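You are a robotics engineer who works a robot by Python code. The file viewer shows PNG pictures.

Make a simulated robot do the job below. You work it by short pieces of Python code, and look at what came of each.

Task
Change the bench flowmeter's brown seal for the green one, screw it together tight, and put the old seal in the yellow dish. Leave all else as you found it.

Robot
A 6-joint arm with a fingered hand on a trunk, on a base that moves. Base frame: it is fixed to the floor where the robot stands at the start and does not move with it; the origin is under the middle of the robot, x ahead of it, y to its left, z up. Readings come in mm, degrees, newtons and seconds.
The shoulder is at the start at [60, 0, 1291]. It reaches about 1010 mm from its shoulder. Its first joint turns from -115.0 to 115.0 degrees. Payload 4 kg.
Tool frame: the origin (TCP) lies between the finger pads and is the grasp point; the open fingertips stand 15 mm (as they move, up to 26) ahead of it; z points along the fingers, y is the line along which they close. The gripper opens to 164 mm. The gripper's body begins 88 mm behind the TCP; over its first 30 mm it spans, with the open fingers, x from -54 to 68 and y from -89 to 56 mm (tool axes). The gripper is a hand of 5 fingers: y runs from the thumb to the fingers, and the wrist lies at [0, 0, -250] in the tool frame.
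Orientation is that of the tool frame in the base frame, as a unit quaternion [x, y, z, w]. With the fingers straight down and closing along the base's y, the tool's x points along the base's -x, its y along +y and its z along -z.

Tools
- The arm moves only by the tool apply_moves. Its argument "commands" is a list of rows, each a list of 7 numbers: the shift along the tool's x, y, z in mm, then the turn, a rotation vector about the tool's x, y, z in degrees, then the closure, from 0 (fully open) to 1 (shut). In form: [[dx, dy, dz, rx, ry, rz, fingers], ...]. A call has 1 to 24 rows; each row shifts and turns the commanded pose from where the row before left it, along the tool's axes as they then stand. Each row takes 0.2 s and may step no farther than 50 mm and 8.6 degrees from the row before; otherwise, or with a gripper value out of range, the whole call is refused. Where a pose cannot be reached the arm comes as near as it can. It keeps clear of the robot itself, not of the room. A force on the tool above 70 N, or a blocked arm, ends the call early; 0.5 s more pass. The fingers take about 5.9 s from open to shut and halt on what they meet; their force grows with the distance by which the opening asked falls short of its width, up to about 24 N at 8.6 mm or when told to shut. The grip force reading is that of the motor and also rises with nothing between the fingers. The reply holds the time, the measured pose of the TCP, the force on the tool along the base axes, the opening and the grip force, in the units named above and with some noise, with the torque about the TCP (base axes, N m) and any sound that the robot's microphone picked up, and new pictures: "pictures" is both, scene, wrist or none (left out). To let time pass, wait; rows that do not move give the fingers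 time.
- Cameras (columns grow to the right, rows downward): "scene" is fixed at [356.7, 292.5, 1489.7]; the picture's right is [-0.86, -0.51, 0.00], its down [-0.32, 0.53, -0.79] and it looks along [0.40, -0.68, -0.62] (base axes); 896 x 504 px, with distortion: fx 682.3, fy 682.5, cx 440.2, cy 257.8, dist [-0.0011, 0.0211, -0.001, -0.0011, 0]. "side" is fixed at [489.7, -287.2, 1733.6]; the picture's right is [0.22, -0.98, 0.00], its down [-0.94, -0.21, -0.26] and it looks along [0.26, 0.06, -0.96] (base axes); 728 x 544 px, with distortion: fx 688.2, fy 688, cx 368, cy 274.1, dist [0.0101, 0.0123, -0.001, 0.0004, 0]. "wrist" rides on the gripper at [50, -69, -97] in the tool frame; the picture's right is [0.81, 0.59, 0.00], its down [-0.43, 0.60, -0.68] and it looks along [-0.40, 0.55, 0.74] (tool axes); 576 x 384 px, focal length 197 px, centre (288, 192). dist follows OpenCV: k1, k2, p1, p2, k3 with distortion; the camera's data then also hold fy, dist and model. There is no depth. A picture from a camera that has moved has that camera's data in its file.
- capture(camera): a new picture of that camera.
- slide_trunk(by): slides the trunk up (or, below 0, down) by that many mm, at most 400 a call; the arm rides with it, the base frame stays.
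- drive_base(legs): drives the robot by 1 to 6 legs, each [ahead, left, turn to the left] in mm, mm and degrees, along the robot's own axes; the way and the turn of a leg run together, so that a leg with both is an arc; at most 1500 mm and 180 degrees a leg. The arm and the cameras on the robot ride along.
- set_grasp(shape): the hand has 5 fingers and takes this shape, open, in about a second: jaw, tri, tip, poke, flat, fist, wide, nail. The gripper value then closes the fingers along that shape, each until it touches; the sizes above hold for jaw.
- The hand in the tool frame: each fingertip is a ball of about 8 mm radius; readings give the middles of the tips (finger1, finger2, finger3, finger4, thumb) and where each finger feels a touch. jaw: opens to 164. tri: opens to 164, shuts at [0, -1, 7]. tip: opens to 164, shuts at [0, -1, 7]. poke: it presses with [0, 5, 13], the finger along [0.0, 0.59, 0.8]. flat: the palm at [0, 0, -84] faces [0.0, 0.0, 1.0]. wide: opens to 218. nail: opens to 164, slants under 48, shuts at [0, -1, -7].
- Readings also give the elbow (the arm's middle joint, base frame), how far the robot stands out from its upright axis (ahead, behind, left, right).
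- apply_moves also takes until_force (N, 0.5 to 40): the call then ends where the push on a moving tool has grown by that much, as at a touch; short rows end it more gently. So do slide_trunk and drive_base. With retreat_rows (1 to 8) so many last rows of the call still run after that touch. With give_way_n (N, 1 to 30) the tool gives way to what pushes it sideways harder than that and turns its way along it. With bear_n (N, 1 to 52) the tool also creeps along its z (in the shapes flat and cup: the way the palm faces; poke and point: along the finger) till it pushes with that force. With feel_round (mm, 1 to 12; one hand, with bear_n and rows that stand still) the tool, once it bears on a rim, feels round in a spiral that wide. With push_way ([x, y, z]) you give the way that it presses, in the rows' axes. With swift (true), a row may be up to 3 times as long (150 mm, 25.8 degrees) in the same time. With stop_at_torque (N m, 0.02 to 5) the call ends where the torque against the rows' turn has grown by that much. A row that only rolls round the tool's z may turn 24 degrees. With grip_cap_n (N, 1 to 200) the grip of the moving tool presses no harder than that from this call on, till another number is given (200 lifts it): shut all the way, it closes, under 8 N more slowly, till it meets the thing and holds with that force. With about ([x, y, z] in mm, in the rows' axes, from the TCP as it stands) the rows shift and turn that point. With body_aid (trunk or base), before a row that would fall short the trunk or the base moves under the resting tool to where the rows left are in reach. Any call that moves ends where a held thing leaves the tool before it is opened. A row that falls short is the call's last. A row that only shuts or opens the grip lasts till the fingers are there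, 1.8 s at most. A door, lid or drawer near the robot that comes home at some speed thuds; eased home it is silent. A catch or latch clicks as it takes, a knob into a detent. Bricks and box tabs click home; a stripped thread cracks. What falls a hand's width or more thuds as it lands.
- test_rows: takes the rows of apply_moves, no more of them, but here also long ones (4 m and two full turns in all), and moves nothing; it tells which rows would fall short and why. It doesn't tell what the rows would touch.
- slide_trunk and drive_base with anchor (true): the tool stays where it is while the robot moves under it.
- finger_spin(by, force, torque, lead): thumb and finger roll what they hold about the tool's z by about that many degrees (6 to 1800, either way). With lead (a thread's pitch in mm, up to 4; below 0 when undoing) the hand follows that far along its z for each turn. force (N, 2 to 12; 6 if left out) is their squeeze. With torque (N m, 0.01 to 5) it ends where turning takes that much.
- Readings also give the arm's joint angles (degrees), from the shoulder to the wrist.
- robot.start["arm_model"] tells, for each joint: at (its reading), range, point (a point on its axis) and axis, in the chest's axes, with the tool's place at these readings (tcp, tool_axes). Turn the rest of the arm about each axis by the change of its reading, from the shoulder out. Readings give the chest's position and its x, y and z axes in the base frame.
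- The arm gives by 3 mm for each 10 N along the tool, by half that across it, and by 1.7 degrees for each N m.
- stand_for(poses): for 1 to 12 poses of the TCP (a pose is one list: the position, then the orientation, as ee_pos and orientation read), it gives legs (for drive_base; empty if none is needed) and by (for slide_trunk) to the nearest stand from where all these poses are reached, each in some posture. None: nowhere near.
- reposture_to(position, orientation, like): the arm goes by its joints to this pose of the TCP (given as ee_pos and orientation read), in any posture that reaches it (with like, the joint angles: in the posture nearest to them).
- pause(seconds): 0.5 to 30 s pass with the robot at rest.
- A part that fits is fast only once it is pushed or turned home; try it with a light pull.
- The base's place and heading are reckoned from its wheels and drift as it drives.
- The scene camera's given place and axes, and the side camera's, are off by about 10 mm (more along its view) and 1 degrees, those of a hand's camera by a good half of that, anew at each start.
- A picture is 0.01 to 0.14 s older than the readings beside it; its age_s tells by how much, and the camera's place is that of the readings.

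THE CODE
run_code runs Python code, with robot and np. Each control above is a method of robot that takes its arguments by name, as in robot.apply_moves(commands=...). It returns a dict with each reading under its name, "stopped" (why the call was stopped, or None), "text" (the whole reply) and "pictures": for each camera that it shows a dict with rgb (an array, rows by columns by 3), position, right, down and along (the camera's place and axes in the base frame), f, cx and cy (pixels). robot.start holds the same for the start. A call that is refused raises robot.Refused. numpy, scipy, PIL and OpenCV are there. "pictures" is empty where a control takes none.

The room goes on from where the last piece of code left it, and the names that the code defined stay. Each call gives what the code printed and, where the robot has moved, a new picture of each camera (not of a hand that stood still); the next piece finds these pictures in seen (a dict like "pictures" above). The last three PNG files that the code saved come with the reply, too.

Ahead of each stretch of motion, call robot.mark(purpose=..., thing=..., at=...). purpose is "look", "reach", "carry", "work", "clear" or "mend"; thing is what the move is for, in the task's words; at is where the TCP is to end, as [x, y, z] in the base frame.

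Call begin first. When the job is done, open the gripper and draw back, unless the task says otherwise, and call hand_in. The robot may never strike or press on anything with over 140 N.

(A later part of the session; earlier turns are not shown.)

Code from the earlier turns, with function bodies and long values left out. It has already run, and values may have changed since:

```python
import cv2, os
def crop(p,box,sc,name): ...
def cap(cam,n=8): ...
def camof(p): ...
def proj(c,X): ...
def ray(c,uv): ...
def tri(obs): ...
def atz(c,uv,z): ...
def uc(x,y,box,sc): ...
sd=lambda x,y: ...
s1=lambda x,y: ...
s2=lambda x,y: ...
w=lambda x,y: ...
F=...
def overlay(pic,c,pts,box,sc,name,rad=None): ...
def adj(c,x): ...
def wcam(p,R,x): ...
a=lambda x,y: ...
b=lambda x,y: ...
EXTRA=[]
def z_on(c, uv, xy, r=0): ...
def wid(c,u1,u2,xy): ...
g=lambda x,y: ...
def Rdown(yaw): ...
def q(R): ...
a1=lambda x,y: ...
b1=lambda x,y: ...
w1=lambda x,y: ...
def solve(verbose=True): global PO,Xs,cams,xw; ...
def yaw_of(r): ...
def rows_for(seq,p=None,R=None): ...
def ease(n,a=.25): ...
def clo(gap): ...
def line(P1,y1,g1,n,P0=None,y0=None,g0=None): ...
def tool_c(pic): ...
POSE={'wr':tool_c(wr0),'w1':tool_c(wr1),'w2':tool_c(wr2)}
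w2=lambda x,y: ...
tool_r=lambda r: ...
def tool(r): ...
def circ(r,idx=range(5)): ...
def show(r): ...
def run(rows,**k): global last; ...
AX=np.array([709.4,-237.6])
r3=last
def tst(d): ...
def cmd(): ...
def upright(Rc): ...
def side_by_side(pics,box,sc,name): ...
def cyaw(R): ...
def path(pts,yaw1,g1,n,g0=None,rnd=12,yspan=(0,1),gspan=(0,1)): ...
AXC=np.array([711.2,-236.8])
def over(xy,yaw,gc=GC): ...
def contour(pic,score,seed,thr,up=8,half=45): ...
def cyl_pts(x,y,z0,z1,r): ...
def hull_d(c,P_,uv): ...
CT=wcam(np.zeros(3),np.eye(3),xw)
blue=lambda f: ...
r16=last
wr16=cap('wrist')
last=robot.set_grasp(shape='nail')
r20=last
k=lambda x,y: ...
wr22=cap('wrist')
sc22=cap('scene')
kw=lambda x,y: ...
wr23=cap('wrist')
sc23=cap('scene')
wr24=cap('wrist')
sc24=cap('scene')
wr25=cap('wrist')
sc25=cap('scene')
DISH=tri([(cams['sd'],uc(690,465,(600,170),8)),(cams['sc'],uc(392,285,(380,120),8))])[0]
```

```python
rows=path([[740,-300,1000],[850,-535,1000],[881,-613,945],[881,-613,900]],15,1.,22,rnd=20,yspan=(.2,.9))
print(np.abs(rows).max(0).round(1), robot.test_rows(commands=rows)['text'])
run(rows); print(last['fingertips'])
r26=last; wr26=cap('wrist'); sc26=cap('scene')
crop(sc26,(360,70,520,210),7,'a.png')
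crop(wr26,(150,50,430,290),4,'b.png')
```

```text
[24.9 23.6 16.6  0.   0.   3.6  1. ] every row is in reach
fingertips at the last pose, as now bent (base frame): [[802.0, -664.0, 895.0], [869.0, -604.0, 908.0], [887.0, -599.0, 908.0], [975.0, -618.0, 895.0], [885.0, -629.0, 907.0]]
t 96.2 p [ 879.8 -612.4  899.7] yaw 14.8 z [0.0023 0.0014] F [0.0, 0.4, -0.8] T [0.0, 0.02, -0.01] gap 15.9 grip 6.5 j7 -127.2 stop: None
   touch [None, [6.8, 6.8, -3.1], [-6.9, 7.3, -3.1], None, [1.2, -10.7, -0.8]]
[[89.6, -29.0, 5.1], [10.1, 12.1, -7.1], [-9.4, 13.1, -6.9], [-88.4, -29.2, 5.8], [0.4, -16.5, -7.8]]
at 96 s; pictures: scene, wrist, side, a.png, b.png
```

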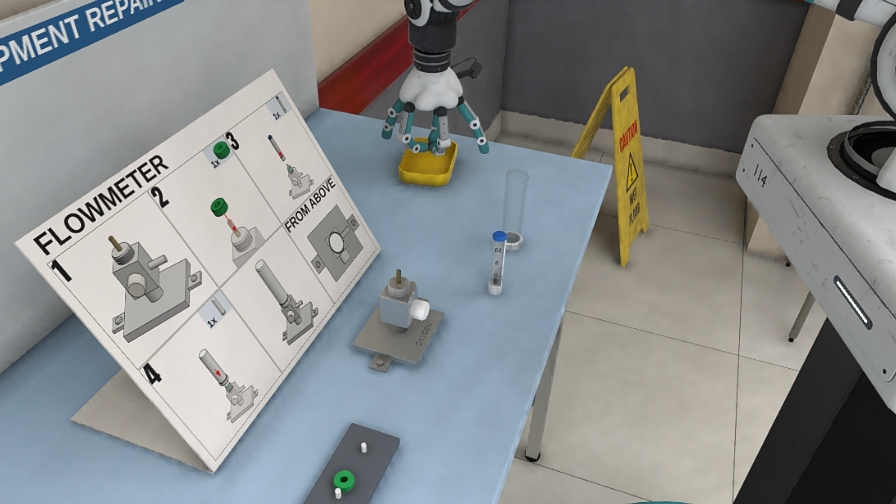

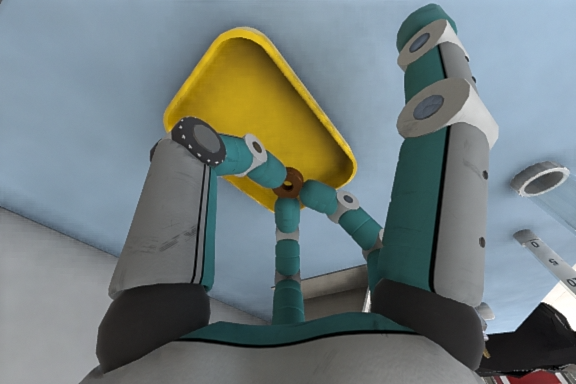

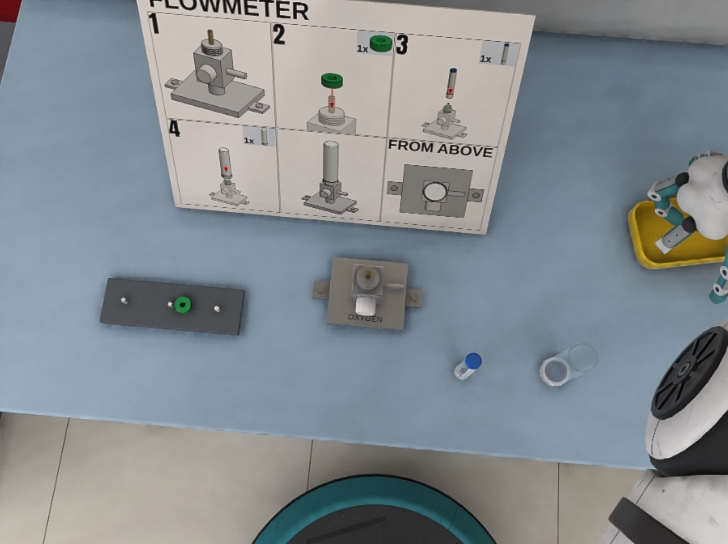

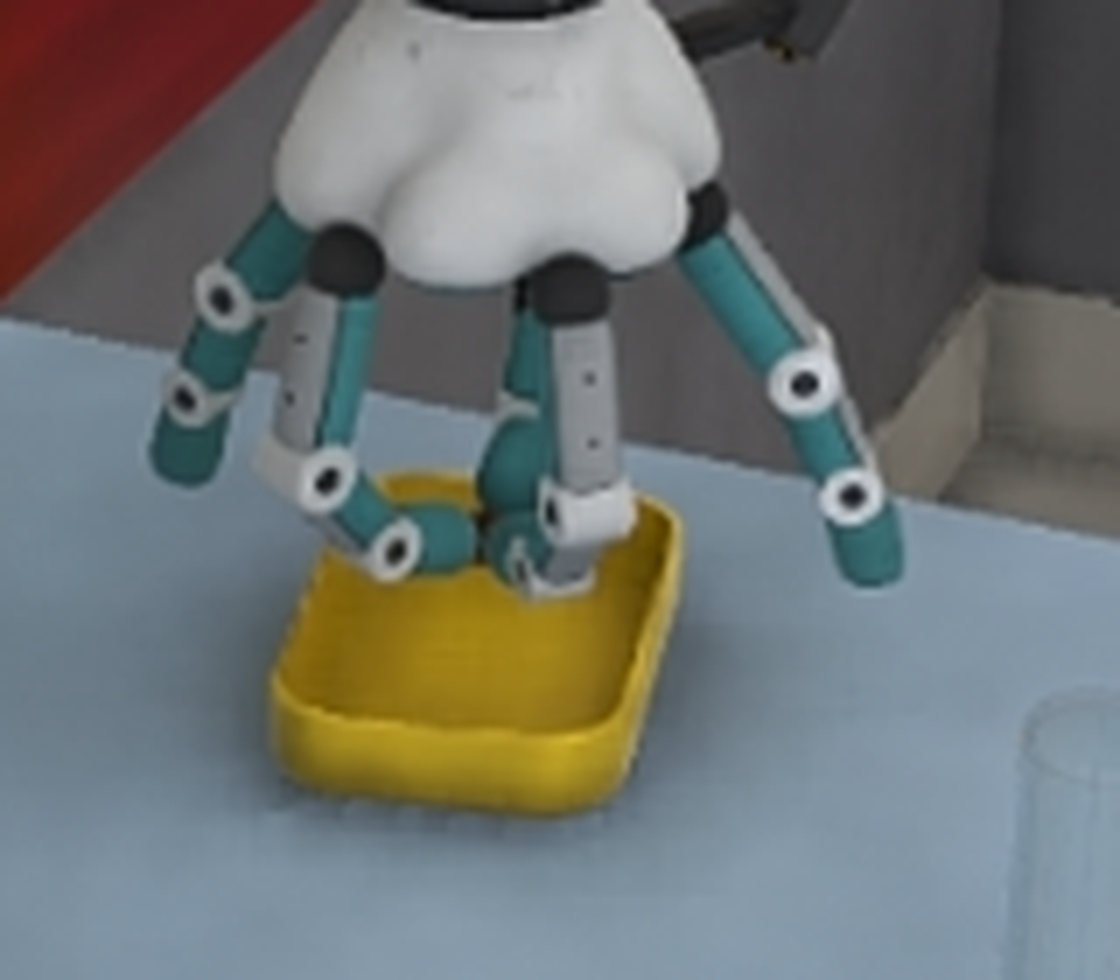

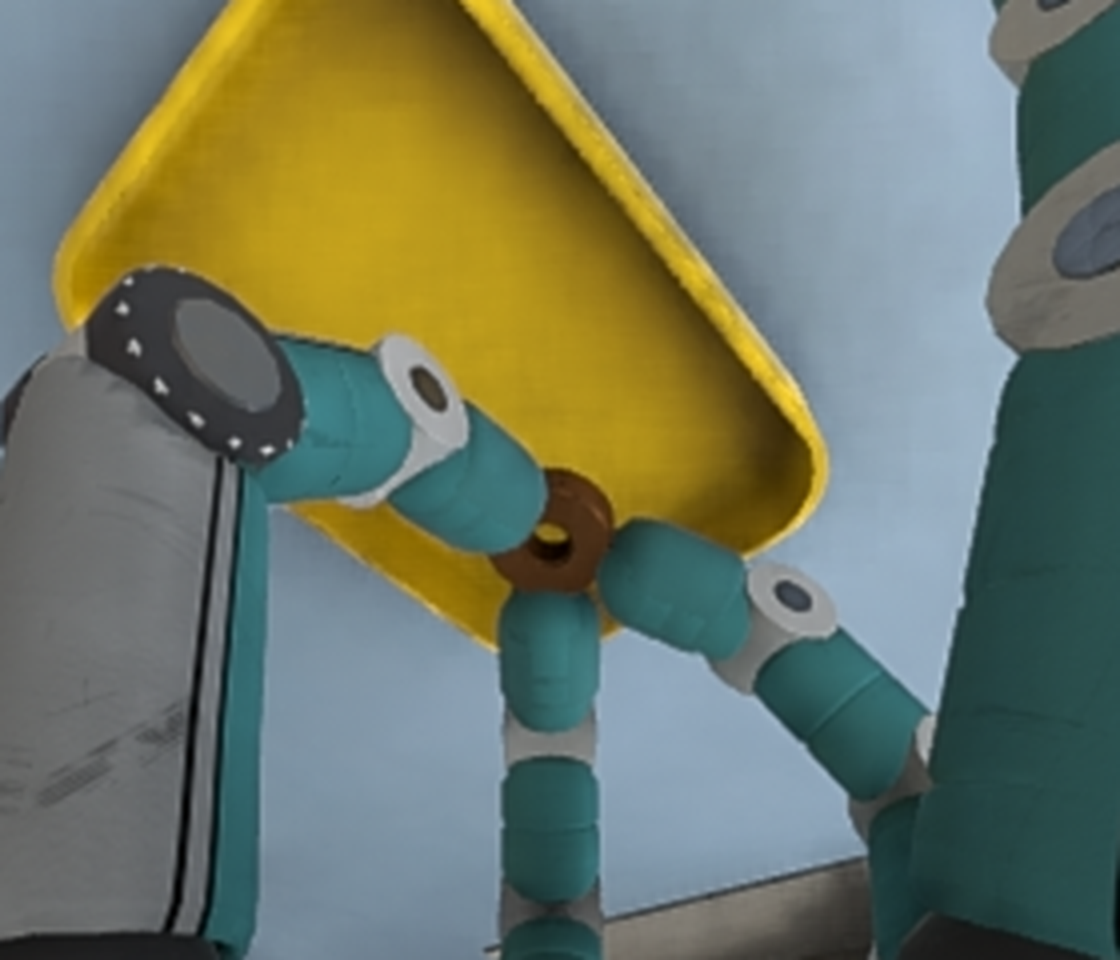

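```python
yel=lambda f:(f[...,0]-f[...,2])
uv=contour(wr26,yel,(260,110),40,up=4,half=110)
P_=np.array([atz(CT,u,22) for u in uv[::6]])
(cx_,cy_),(w_,h_),an=cv2.minAreaRect(P_[:,:2].astype(np.float32)); print(cx_,cy_,w_,h_,an)
p,R=tool(r26); print(p+R@np.array([cx_,cy_,22]))
```

```text
-3.632312774658203 -14.476768493652344 124.41509246826172 87.78103637695312 84.90132141113281
[ 887.07216467 -625.43078001  877.67724803]
at 96 s; pictures: none, as the robot has not moved
```

```python
run([[-1,-4.5,5,0,0,0,1.],[-1,-4.5,6,0,0,0,1.],[0,0,6,0,0,0,1.],[0,0,6,0,0,0,1.],[0,0,5,0,0,0,1.],[0,0,3,0,0,0,1.]],until_force=2.)
r27=last; wr27=cap('wrist'); sc27=cap('scene')
crop(sc27,(360,70,520,210),7,'a.png')
crop(wr27,(130,10,430,290),3.5,'b.png')
```

```text
t 98.0 p [ 886.2 -620.5  868.2] yaw 14.7 z [-0.0004  0.0007] F [-0.9, 0.2, -0.3] T [0.01, 0.01, -0.02] gap 16.0 grip 7.1 j7 -127.7 stop: None
   touch [None, [6.6, 9.0, -3.0], [-6.8, 8.3, -3.4], None, [1.2, -10.6, -2.7]]
at 98 s; pictures: scene, wrist, side, a.png, b.png
```

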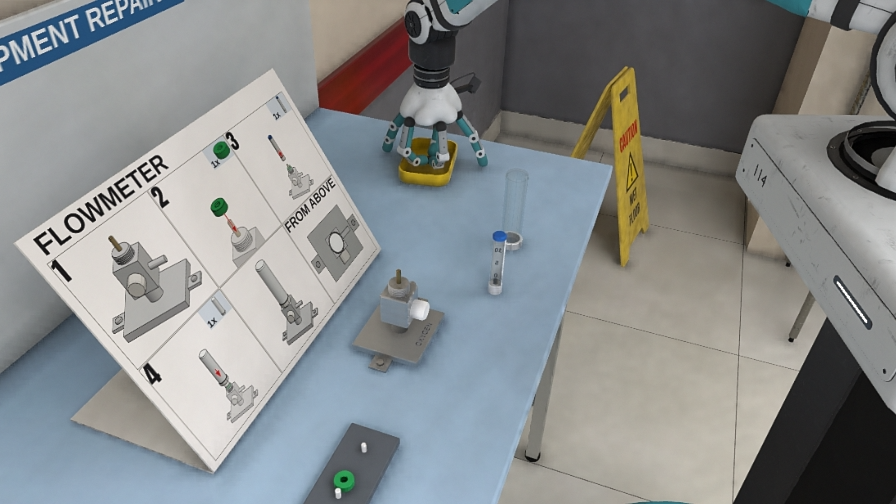

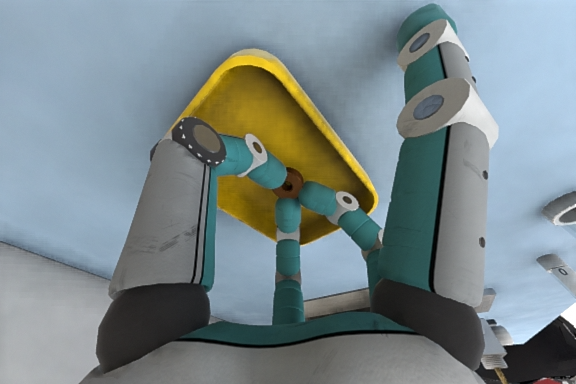

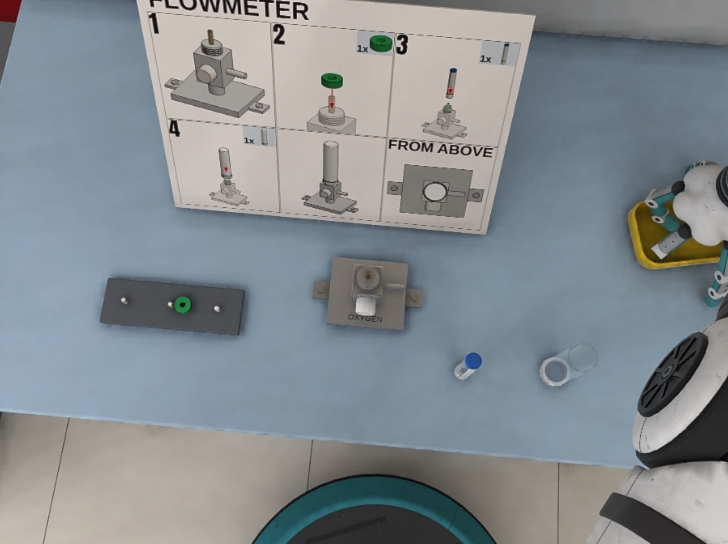

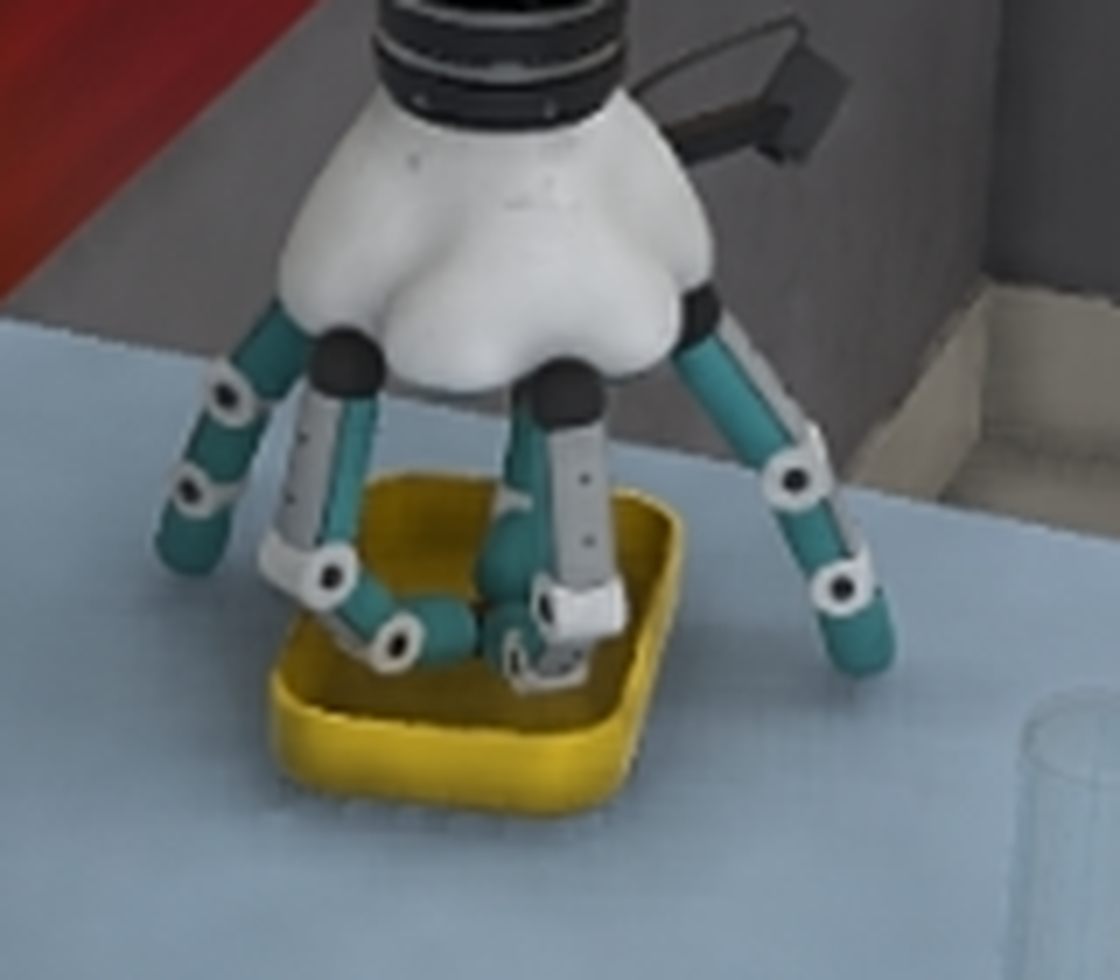

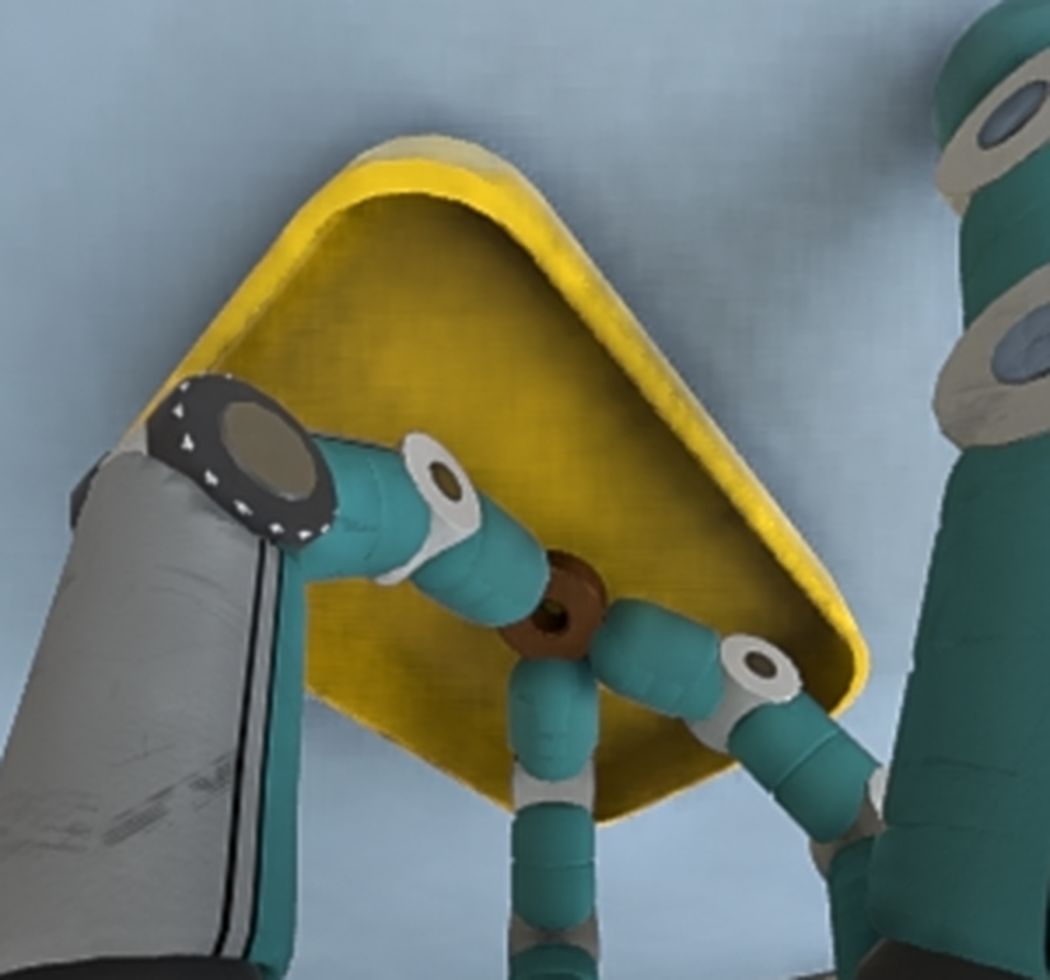

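```python
robot.mark(purpose='clear',thing='brown seal',at=[886,-621,930])
run([[0,0,0,0,0,0,clo(26)]])
r28=last; wr28=cap('wrist',2)
crop(wr28,(130,10,430,290),3,'c.png')
robot.mark(purpose='reach',thing='green seal',at=[638,-15,862])
GS=Xs['green'][:2]+(AXC-AX)*0.7
xy=over(GS,-78)
rows=path([[None,None,945],[850,-535,1008],[740,-300,1008],[668,-100,995],[*xy,935],[*xy,888]],-78,clo(32),24,g0=clo(26),gspan=(.3,.5),rnd=16,yspan=(.2,.8))
print(np.linalg.norm(np.array(rows)[:,:3],axis=1).max(), robot.test_rows(commands=rows)['text'])
run(rows); print(last['fingertips'])
r29=last; wr29=cap('wrist'); sc29=cap('scene')
crop(sc29,(280,390,420,504),8,'a.png')
crop(wr29,(215,100,365,240),7,'b.png')
```

```text
t 99.5 p [ 886.  -620.4  868.2] yaw 14.7 z [-0.0003  0.0006] F [-0.6, -0.6, 0.4] T [0.01, -0.02, -0.01] gap 26.0 grip 0.0 j7 -127.7 stop: None
   mean force [0.11, -0.01, 0.23]
45.379463331716764 every row is in reach
fingertips at the last pose, as now bent (base frame): [[581.0, 87.0, 897.0], [653.0, 1.0, 895.0], [658.0, -22.0, 895.0], [626.0, -131.0, 898.0], [619.0, -19.0, 896.0]]
t 105.4 p [639.4 -13.3 888.3] yaw -77.9 z [ 0.0044 -0.0049] F [0.3, -0.1, 0.0] T [0.0, 0.03, 0.01] gap 30.6 grip 0.0 j7 28.8 stop: None
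[[113.4, -36.8, -10.9], [14.5, 18.6, -7.3], [-13.8, 19.5, -6.7], [-111.4, -36.7, -11.0], [0.0, -23.8, -6.9]]
at 105 s; pictures: scene, wrist, side, c.png, a.png, b.png
```

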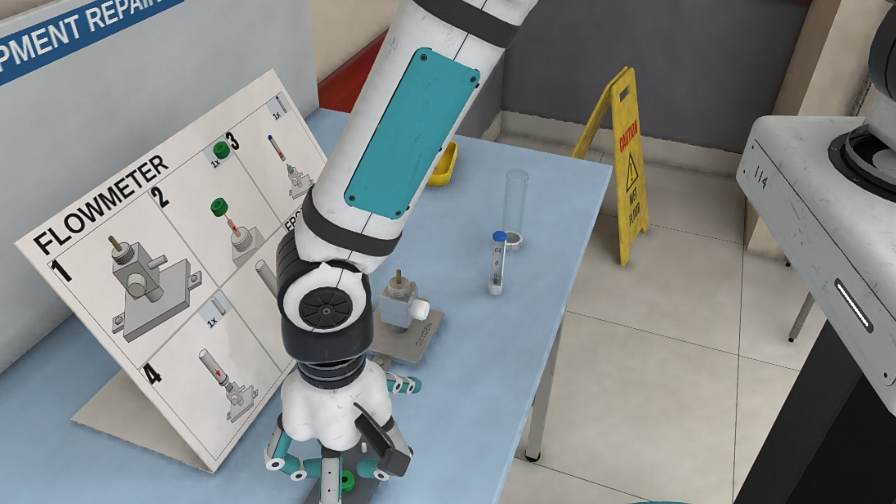

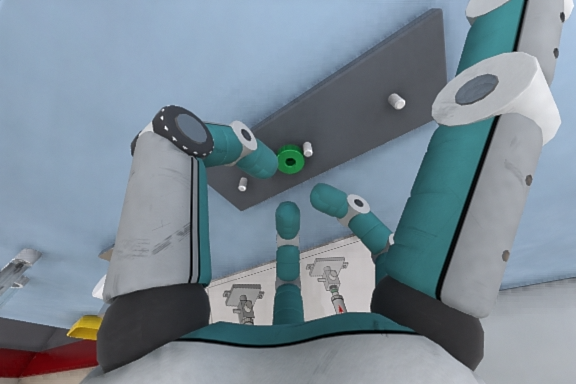

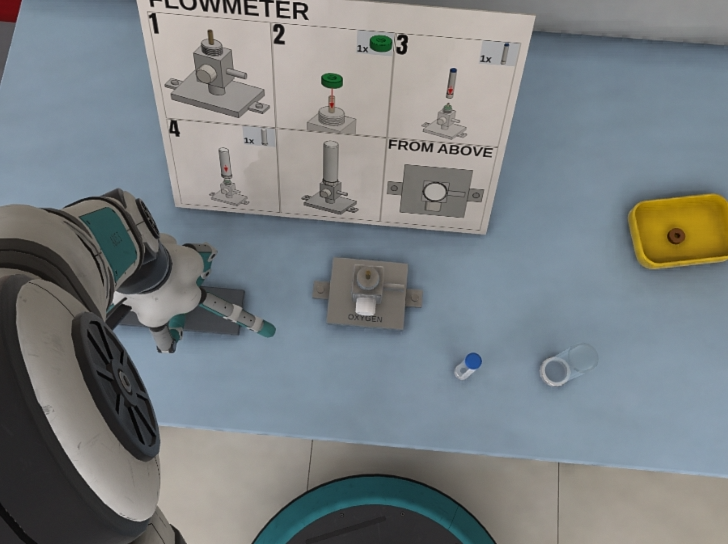

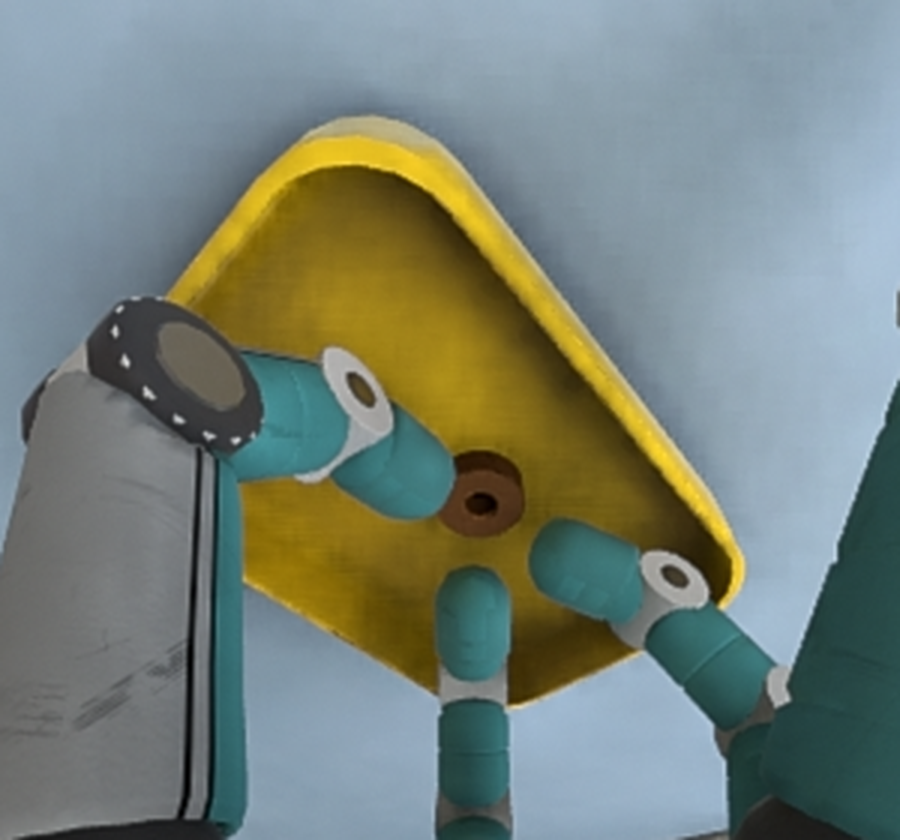

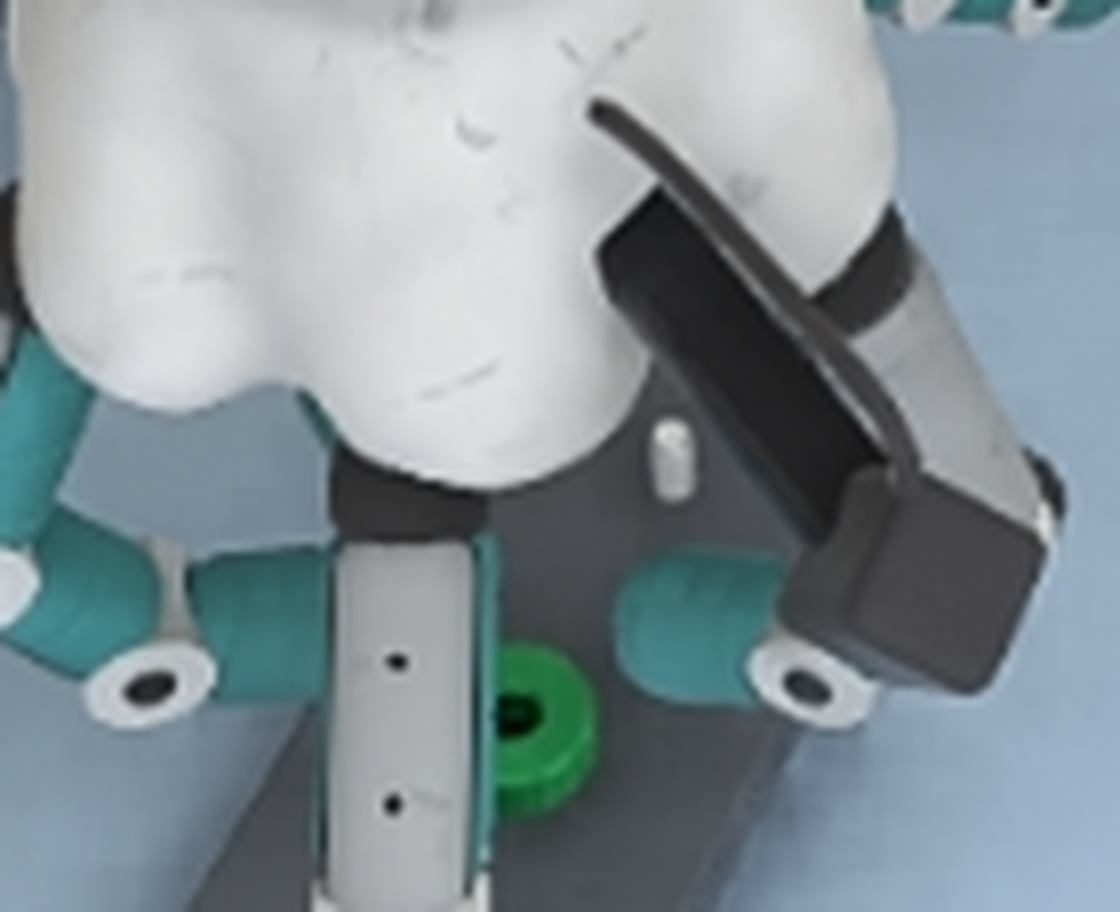

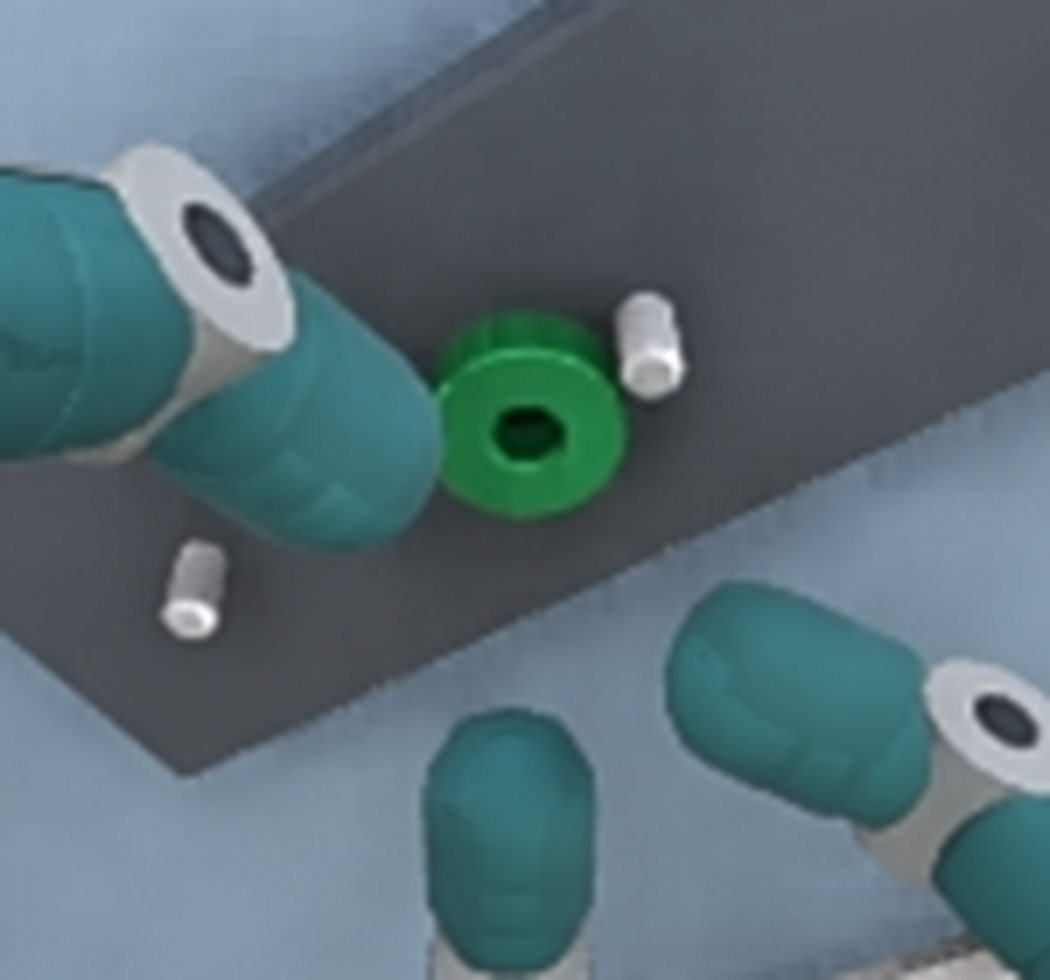

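```python
crop(wr29,(370,0,460,120),8,'a.png')
crop(wr16,(390,30,576,120),7,'b.png')
crop(wr16,(225,40,350,140),9,'c.png')
kw=lambda x,y: uc(x,y,(215,100),7)
for z in (16,17,18,19,20,21): 
    c0=atz(CT,kw(529,433),z); print(z,c0.round(2),[np.linalg.norm(atz(CT,kw(*u),z)-c0).round(2) for u in [(627,433),(530,348),(528,520)]])
```

```text
16 [ 5.25 -2.58 16.  ] [np.float64(9.72), np.float64(9.57), np.float64(10.84)]
17 [ 4.88 -2.01 17.  ] [np.float64(9.81), np.float64(9.66), np.float64(10.94)]
18 [ 4.5  -1.45 18.  ] [np.float64(9.89), np.float64(9.74), np.float64(11.03)]
19 [ 4.12 -0.89 19.  ] [np.float64(9.98), np.float64(9.82), np.float64(11.13)]
20 [ 3.75 -0.33 20.  ] [np.float64(10.06), np.float64(9.91), np.float64(11.22)]
21 [ 3.37  0.24 21.  ] [np.float64(10.15), np.float64(9.99), np.float64(11.32)]
at 105 s; pictures: a.png, b.png, c.png
```

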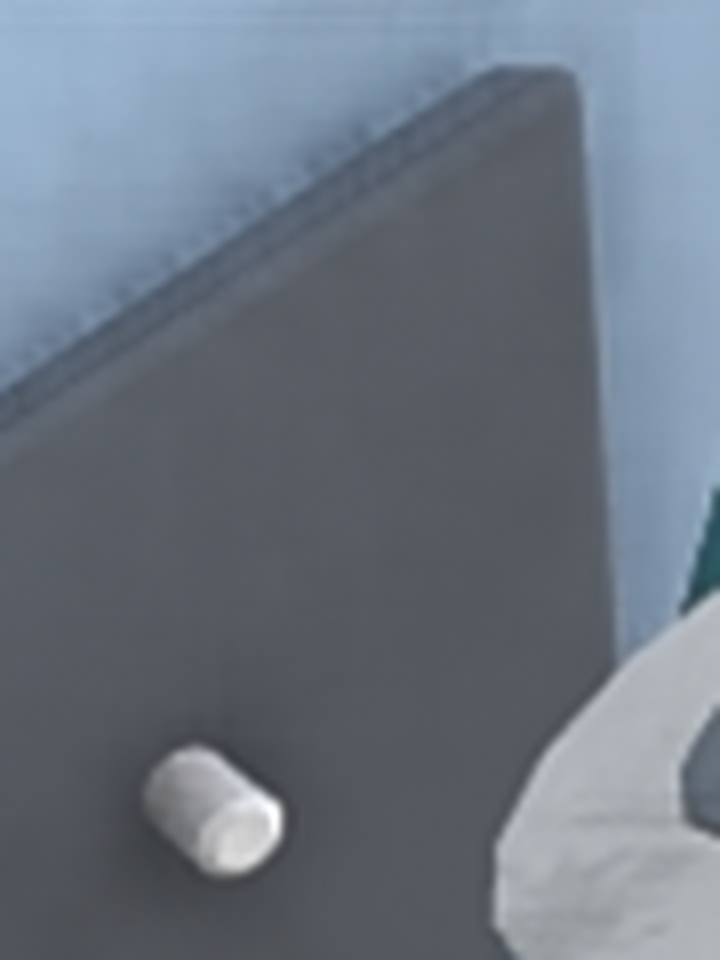

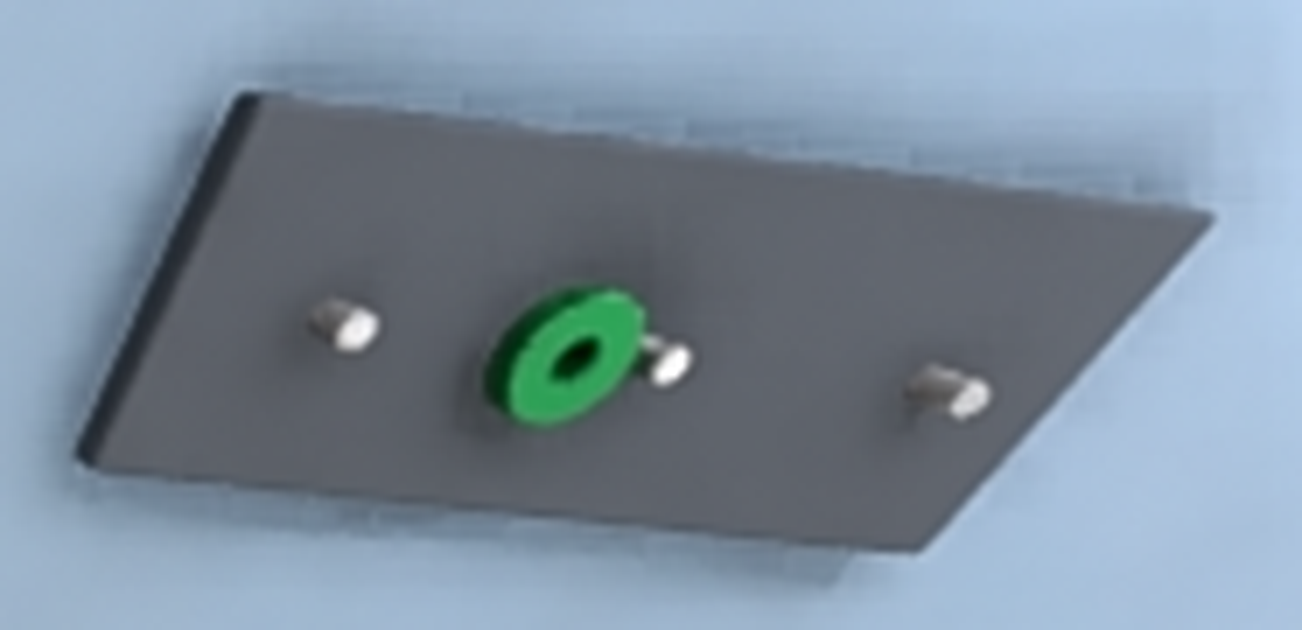

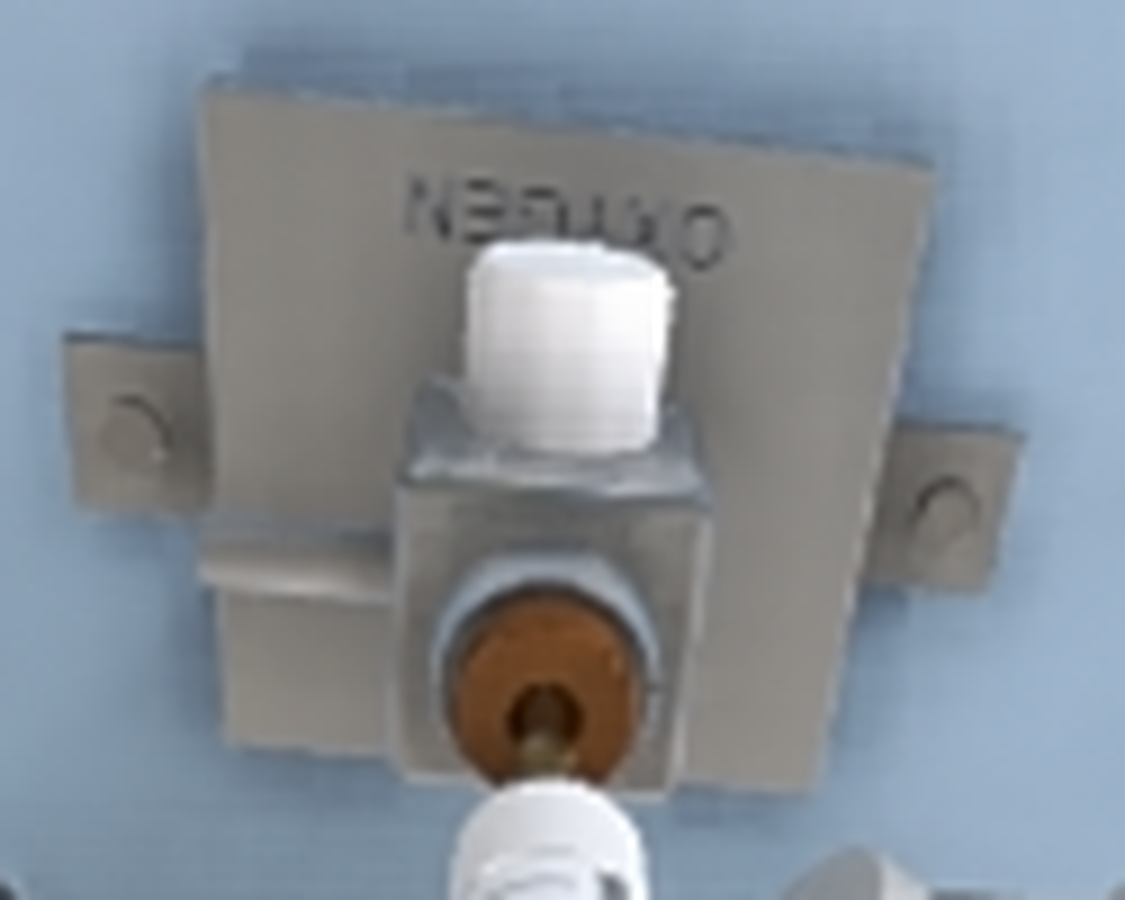

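```python
POSE['w16']=tool(r16); POSE['w29']=tool(r29); POSE['w20']=tool(r20); POSE['w3']=tool(r3)
for n,uv in dict(green=(529,435),pegM=(651,375),pegR=(190,621),rest_br=(185,778)).items(): F[n]['w29']=kw(*uv)
F['pegL']['w29']=uc(242,838,(370,0),8); F['rest_fl']['w29']=uc(578,68,(370,0),8)
for n,uv in dict(rest_fr=(268,93),rest_br=(92,470),rest_fl=(1218,213),rest_bl=(921,552),pegR=(356,329),pegM=(670,365),pegL=(970,398),green=(578,359)).items(): F[n]['w16']=uc(*uv,(390,30),7)
for n,uv in dict(plate_fr=(200,91),plate_fl=(934,171),plate_br=(224,746),plate_bl=(818,793),bolt_r=(132,435),bolt_l=(948,517)).items(): F[n]['w16']=uc(*uv,(225,40),9)
for n,uv in dict(bolt_r=(84,218),bolt_l=(894,293),plate_bl=(757,540)).items(): F[n]['w20']=uc(*uv,(215,80),7)
F['pin']=dict(sc=k(526,547),w20=uc(500,657,(215,80),7))
F['sealtop']=dict(sc=k(527,607),w20=uc(500,597,(215,80),7),w16=uc(544,720,(225,40),9))
for n,uv in dict(plate_bl=(123,189),plate_br=(634,47),bolt_l=(148,426),bolt_r=(718,286)).items(): F[n]['w3']=uc(*uv,(215,40),6)
EXTRA.append(lambda X,c:np.r_[((X['plate_bl']+X['plate_fr']+X['plate_br']+X['plate_fl'])/4-X['pin'])[:2]/.3,(X['pin']-X['sealtop'])[:2]/.3])
xw_old=xw.copy()
import inspect
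solve()
p,R=PO['w29']; print('green in tool',R.T@(Xs['green']-p),'peg',R.T@(Xs['pegM']-p),'rest',R.T@(Xs['rest_br']-p),p,R[:,2],cmd()[0])
```

```text
cost 61.041572464934234 [[-11.61   9.93  -1.03   0.04  -1.88   0.05]
 [ -2.46  -5.27  10.45  -0.56  -0.1    0.8 ]
 [ -1.3    2.54  -0.27   0.23  -0.48  -0.43]
 [  2.54   3.02   0.59   0.11   0.07  -0.17]
 [ -0.06   0.6   -0.34   0.04   0.     0.  ]
 [  0.5    0.22   0.06   0.06  -0.1    0.  ]
 [  0.05  -0.11  -0.3   -0.     0.    -0.06]
 [ -0.3   -0.23   0.    -0.03  -0.01   0.  ]
 [  0.29  -0.04   0.27   0.01   0.     0.03]
 [ -0.54  -0.43   0.22  -0.05   0.05  -0.  ]]
blue [ 710.2 -236.1 1043.2] [0.3 0.3 0.7] {'sd': [-0.0, -0.3], 'sc': [-0.1, 0.1], 'w1': [0.2, -0.2], 'w2': [0.1, 0.1]}
plate_fl [ 659.7 -194.1  860.2] [0.3 0.3 0.9] {'sd': [-0.2, -0.2], 'sc': [-0.0, -0.3], 'wr': [-0.3, -0.5], 'w1': [-0.0, 0.1], 'w2': [0.1, 0.0], 'w16': [0.3, -0.1]}
plate_bl [ 746.8 -181.3  860.3] [0.3 0.3 0.9] {'sd': [-0.2, 0.4], 'sc': [-0.1, -0.3], 'wr': [0.2, -0.3], 'w2': [-0.2, 0.0], 'w16': [-0.6, -0.1], 'w20': [-0.1, -0.0], 'w3': [-0.3, -0.1]}
plate_fr [ 674.3 -291.1  860.3] [0.3 0.3 0.9] {'sd': [-0.0, -0.3], 'sc': [0.1, -0.0], 'w1': [-0.3, -0.0], 'w2': [-0.1, 0.1], 'w16': [-0.0, -0.2]}
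bolt_l [ 701.4 -175.3  857.1] [0.3 0.3 0.9] {'sd': [0.3, -0.2], 'sc': [-0.1, 0.3], 'wr': [0.3, 0.4], 'w2': [-0.1, -0.3], 'w16': [-0.2, 0.0], 'w20': [0.2, -0.2], 'w3': [0.4, 0.2]}
rest_br [676.3 -79.7 860. ] [0.4 0.4 0.9] {'sd': [-0.4, -0.2], 'sc': [-0.0, 0.2], 'wr': [-0.2, -0.0], 'w1': [0.0, 0.2], 'w29': [-0.1, 0.2], 'w16': [-0.3, -0.3]}
rest_fr [618.2 -88.4 860.1] [0.5 0.5 0.9] {'sd': [-1.1, -0.0], 'sc': [0.4, 0.0], 'wr': [-0.1, 0.3], 'w1': [0.1, 0.1], 'w16': [-0.7, 0.1]}
pegR [643.2 -55.1 871.4] [0.5 0.4 0.8] {'sd': [0.2, 0.0], 'sc': [-0.2, -0.2], 'wr': [0.0, -0.0], 'w1': [-0.1, 0.0], 'w29': [-0.1, -0.2], 'w16': [0.2, 0.1]}
pegM [634.4   3.7 871.5] [0.6 0.5 0.9] {'sd': [0.6, 0.1], 'sc': [0.1, -0.0], 'wr': [-0.1, 0.1], 'w29': [0.3, -0.1], 'w16': [-0.0, -0.1]}
green [637.7 -10.9 868.9] [0.5 0.4 0.9] {'sd': [-0.0, 0.1], 'sc': [-0.2, 0.2], 'wr': [0.1, -0.0], 'w1': [0.1, 0.0], 'w29': [-0.1, 0.1], 'w16': [-0.0, -0.0]}
pegL [625.6  62.8 871.3] [0.7 0.6 0.9] {'sd': [0.4, -0.0], 'wr': [-0.1, 0.0], 'w1': [0.1, -0.2], 'w29': [0.1, 0.0], 'w16': [0.2, 0.0]}
rest_bl [650.2  96.3 860. ] [0.7 0.7 0.9] {'sd': [0.0, 0.0], 'wr': [0.1, -0.1], 'w1': [-0.0, 0.1], 'w16': [0.0, 0.1]}
rest_fl [592.4  87.3 860. ] [0.7 0.7 0.9] {'sd': [-0.2, 0.0], 'wr': [0.1, 0.3], 'w1': [-0.1, -0.0], 'w29': [-0.1, -0.0], 'w16': [0.0, 0.2]}
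plate_br [ 761.1 -277.9  860.4] [0.3 0.3 0.9] {'sd': [-0.1, -0.1], 'w1': [0.1, -0.2], 'w2': [-0.0, -0.3], 'w16': [0.2, -0.5], 'w3': [0.1, 0.0]}
bolt_r [ 719.6 -296.7  857. ] [0.3 0.3 0.9] {'sd': [0.2, 0.6], 'w1': [-0.0, 0.1], 'w2': [-0.0, 0.0], 'w16': [0.1, 0.3], 'w20': [0.0, 0.2], 'w3': [0.1, 0.2]}
pin [ 710.4 -236.2  956. ] [0.3 0.3 0.8] {'sc': [0.1, 0.2], 'w20': [-0.0, 0.1]}
sealtop [ 710.5 -236.2  945.7] [0.3 0.3 0.8] {'sc': [0.1, 0.1], 'w20': [-0.1, -0.0], 'w16': [0.2, 0.1]}
[('sc', [-1.6, -0.2]), ('sc', [-0.7, -0.4]), ('sc', [0.3, -0.0]), ('sc', [0.9, 0.9]), ('sc', [-0.2, -0.2]), ('sd', [-0.8, 1.8]), ('sd', [0.0, 0.8]), ('sd', [-0.1, 0.5]), ('wr', [0.7, -1.7]), ('sc', [-0.6, -0.3]), ('sc', [-0.4, -0.3]), ('sc', [0.9, -0.2]), ('sc', [1.4, -0.2]), ('sc', [-0.2, -0.7]), ('sd', [0.1, 1.2]), ('sd', [0.8, -0.1])]
green in tool [ 2.94677139 -0.95870723 19.41520006] peg [17.91698801 -1.08285317 16.7530119 ] rest [-72.29855372  22.47337395  28.82846933] [639.11512071 -13.49355301 888.32121709] [ 0.00464275 -0.00538124 -0.99997474] [639.24999999 -14.15027283 887.915     ]
at 105 s; pictures: scene, wrist, side
```

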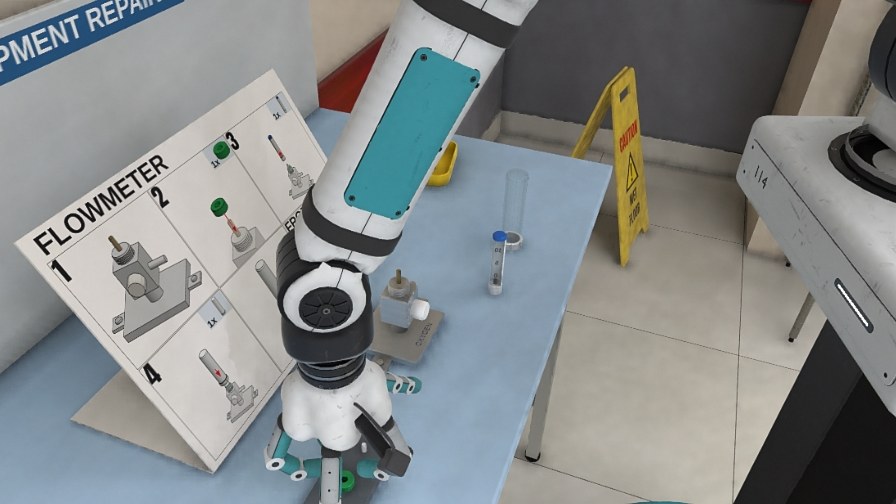

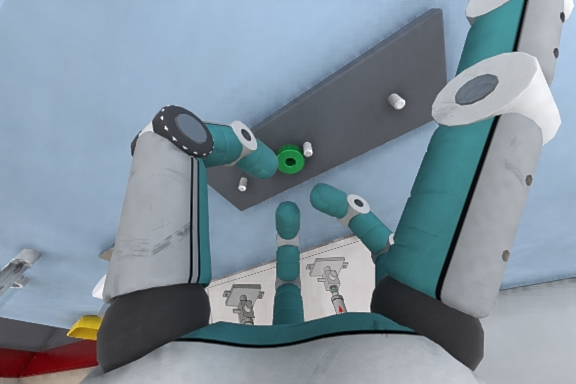

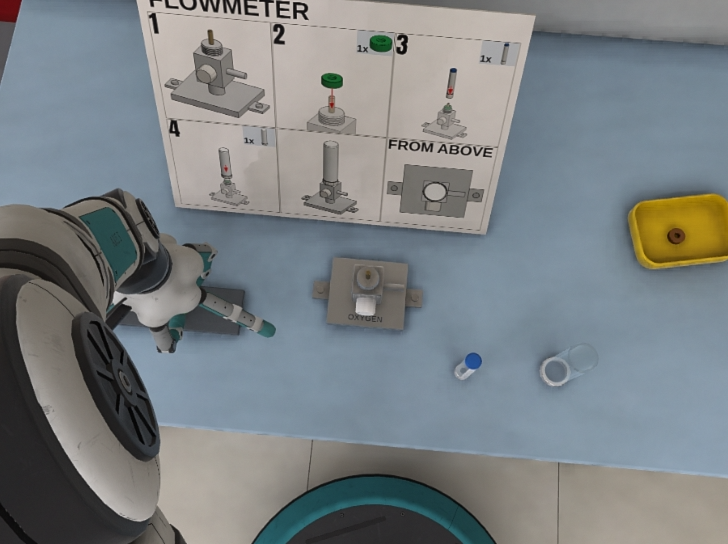

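```python
CT=wcam(np.zeros(3),np.eye(3),xw)
held=atz(CT,uc(1132-770,415,(235,130),7),-6.3); print(held)
d=np.array([2.95,-0.96])-(held[:2]+[0,-0.5])/2; print(d)
g32=clo(32)
rows=[[d[0]/2,d[1]/2,4,0,0,-1.5,g32],[d[0]/2,d[1]/2,5,0,0,-1.5,g32]]+[[0,0,z,0,0,0,g32] for z in (5,5,3,2,1.5,1.5,1.5,1.5,1.5)]
run([[float(x) for x in r_] for r_ in rows],until_force=2.5); print(last['fingertips'],cmd()[0])
r30=last; wr30=cap('wrist'); sc30=cap('scene')
side_by_side([wr24,wr30],(235,130,345,230),7,'b.png')
```

```text
[-1.16237276 -0.18687781 -6.3       ]
[ 3.53118638 -0.61656109]
t 108.1 p [638.2  -8.5 860.6] yaw -74.9 z [-0.0011 -0.0014] F [-0.4, 0.2, 0.0] T [0.0, 0.02, -0.01] gap 32.4 grip 0.1 j7 25.4 stop: stopped in row 11: the force on the tool changed by as much as was asked; the commanded pose now lies on the row's line, as far along as the tool got
   stopped in row 11 the force on the tool changed by as much as was asked; the commanded pose now lies on the row's line, as far along as the tool got
[[113.4, -36.8, -10.9], [14.5, 18.6, -8.0], [-14.6, 19.4, -7.8], [-111.4, -36.7, -11.0], [0.0, -23.8, -6.9]] [637.85       -10.70028483 859.955     ]
at 108 s; pictures: scene, wrist, side, b.png
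```

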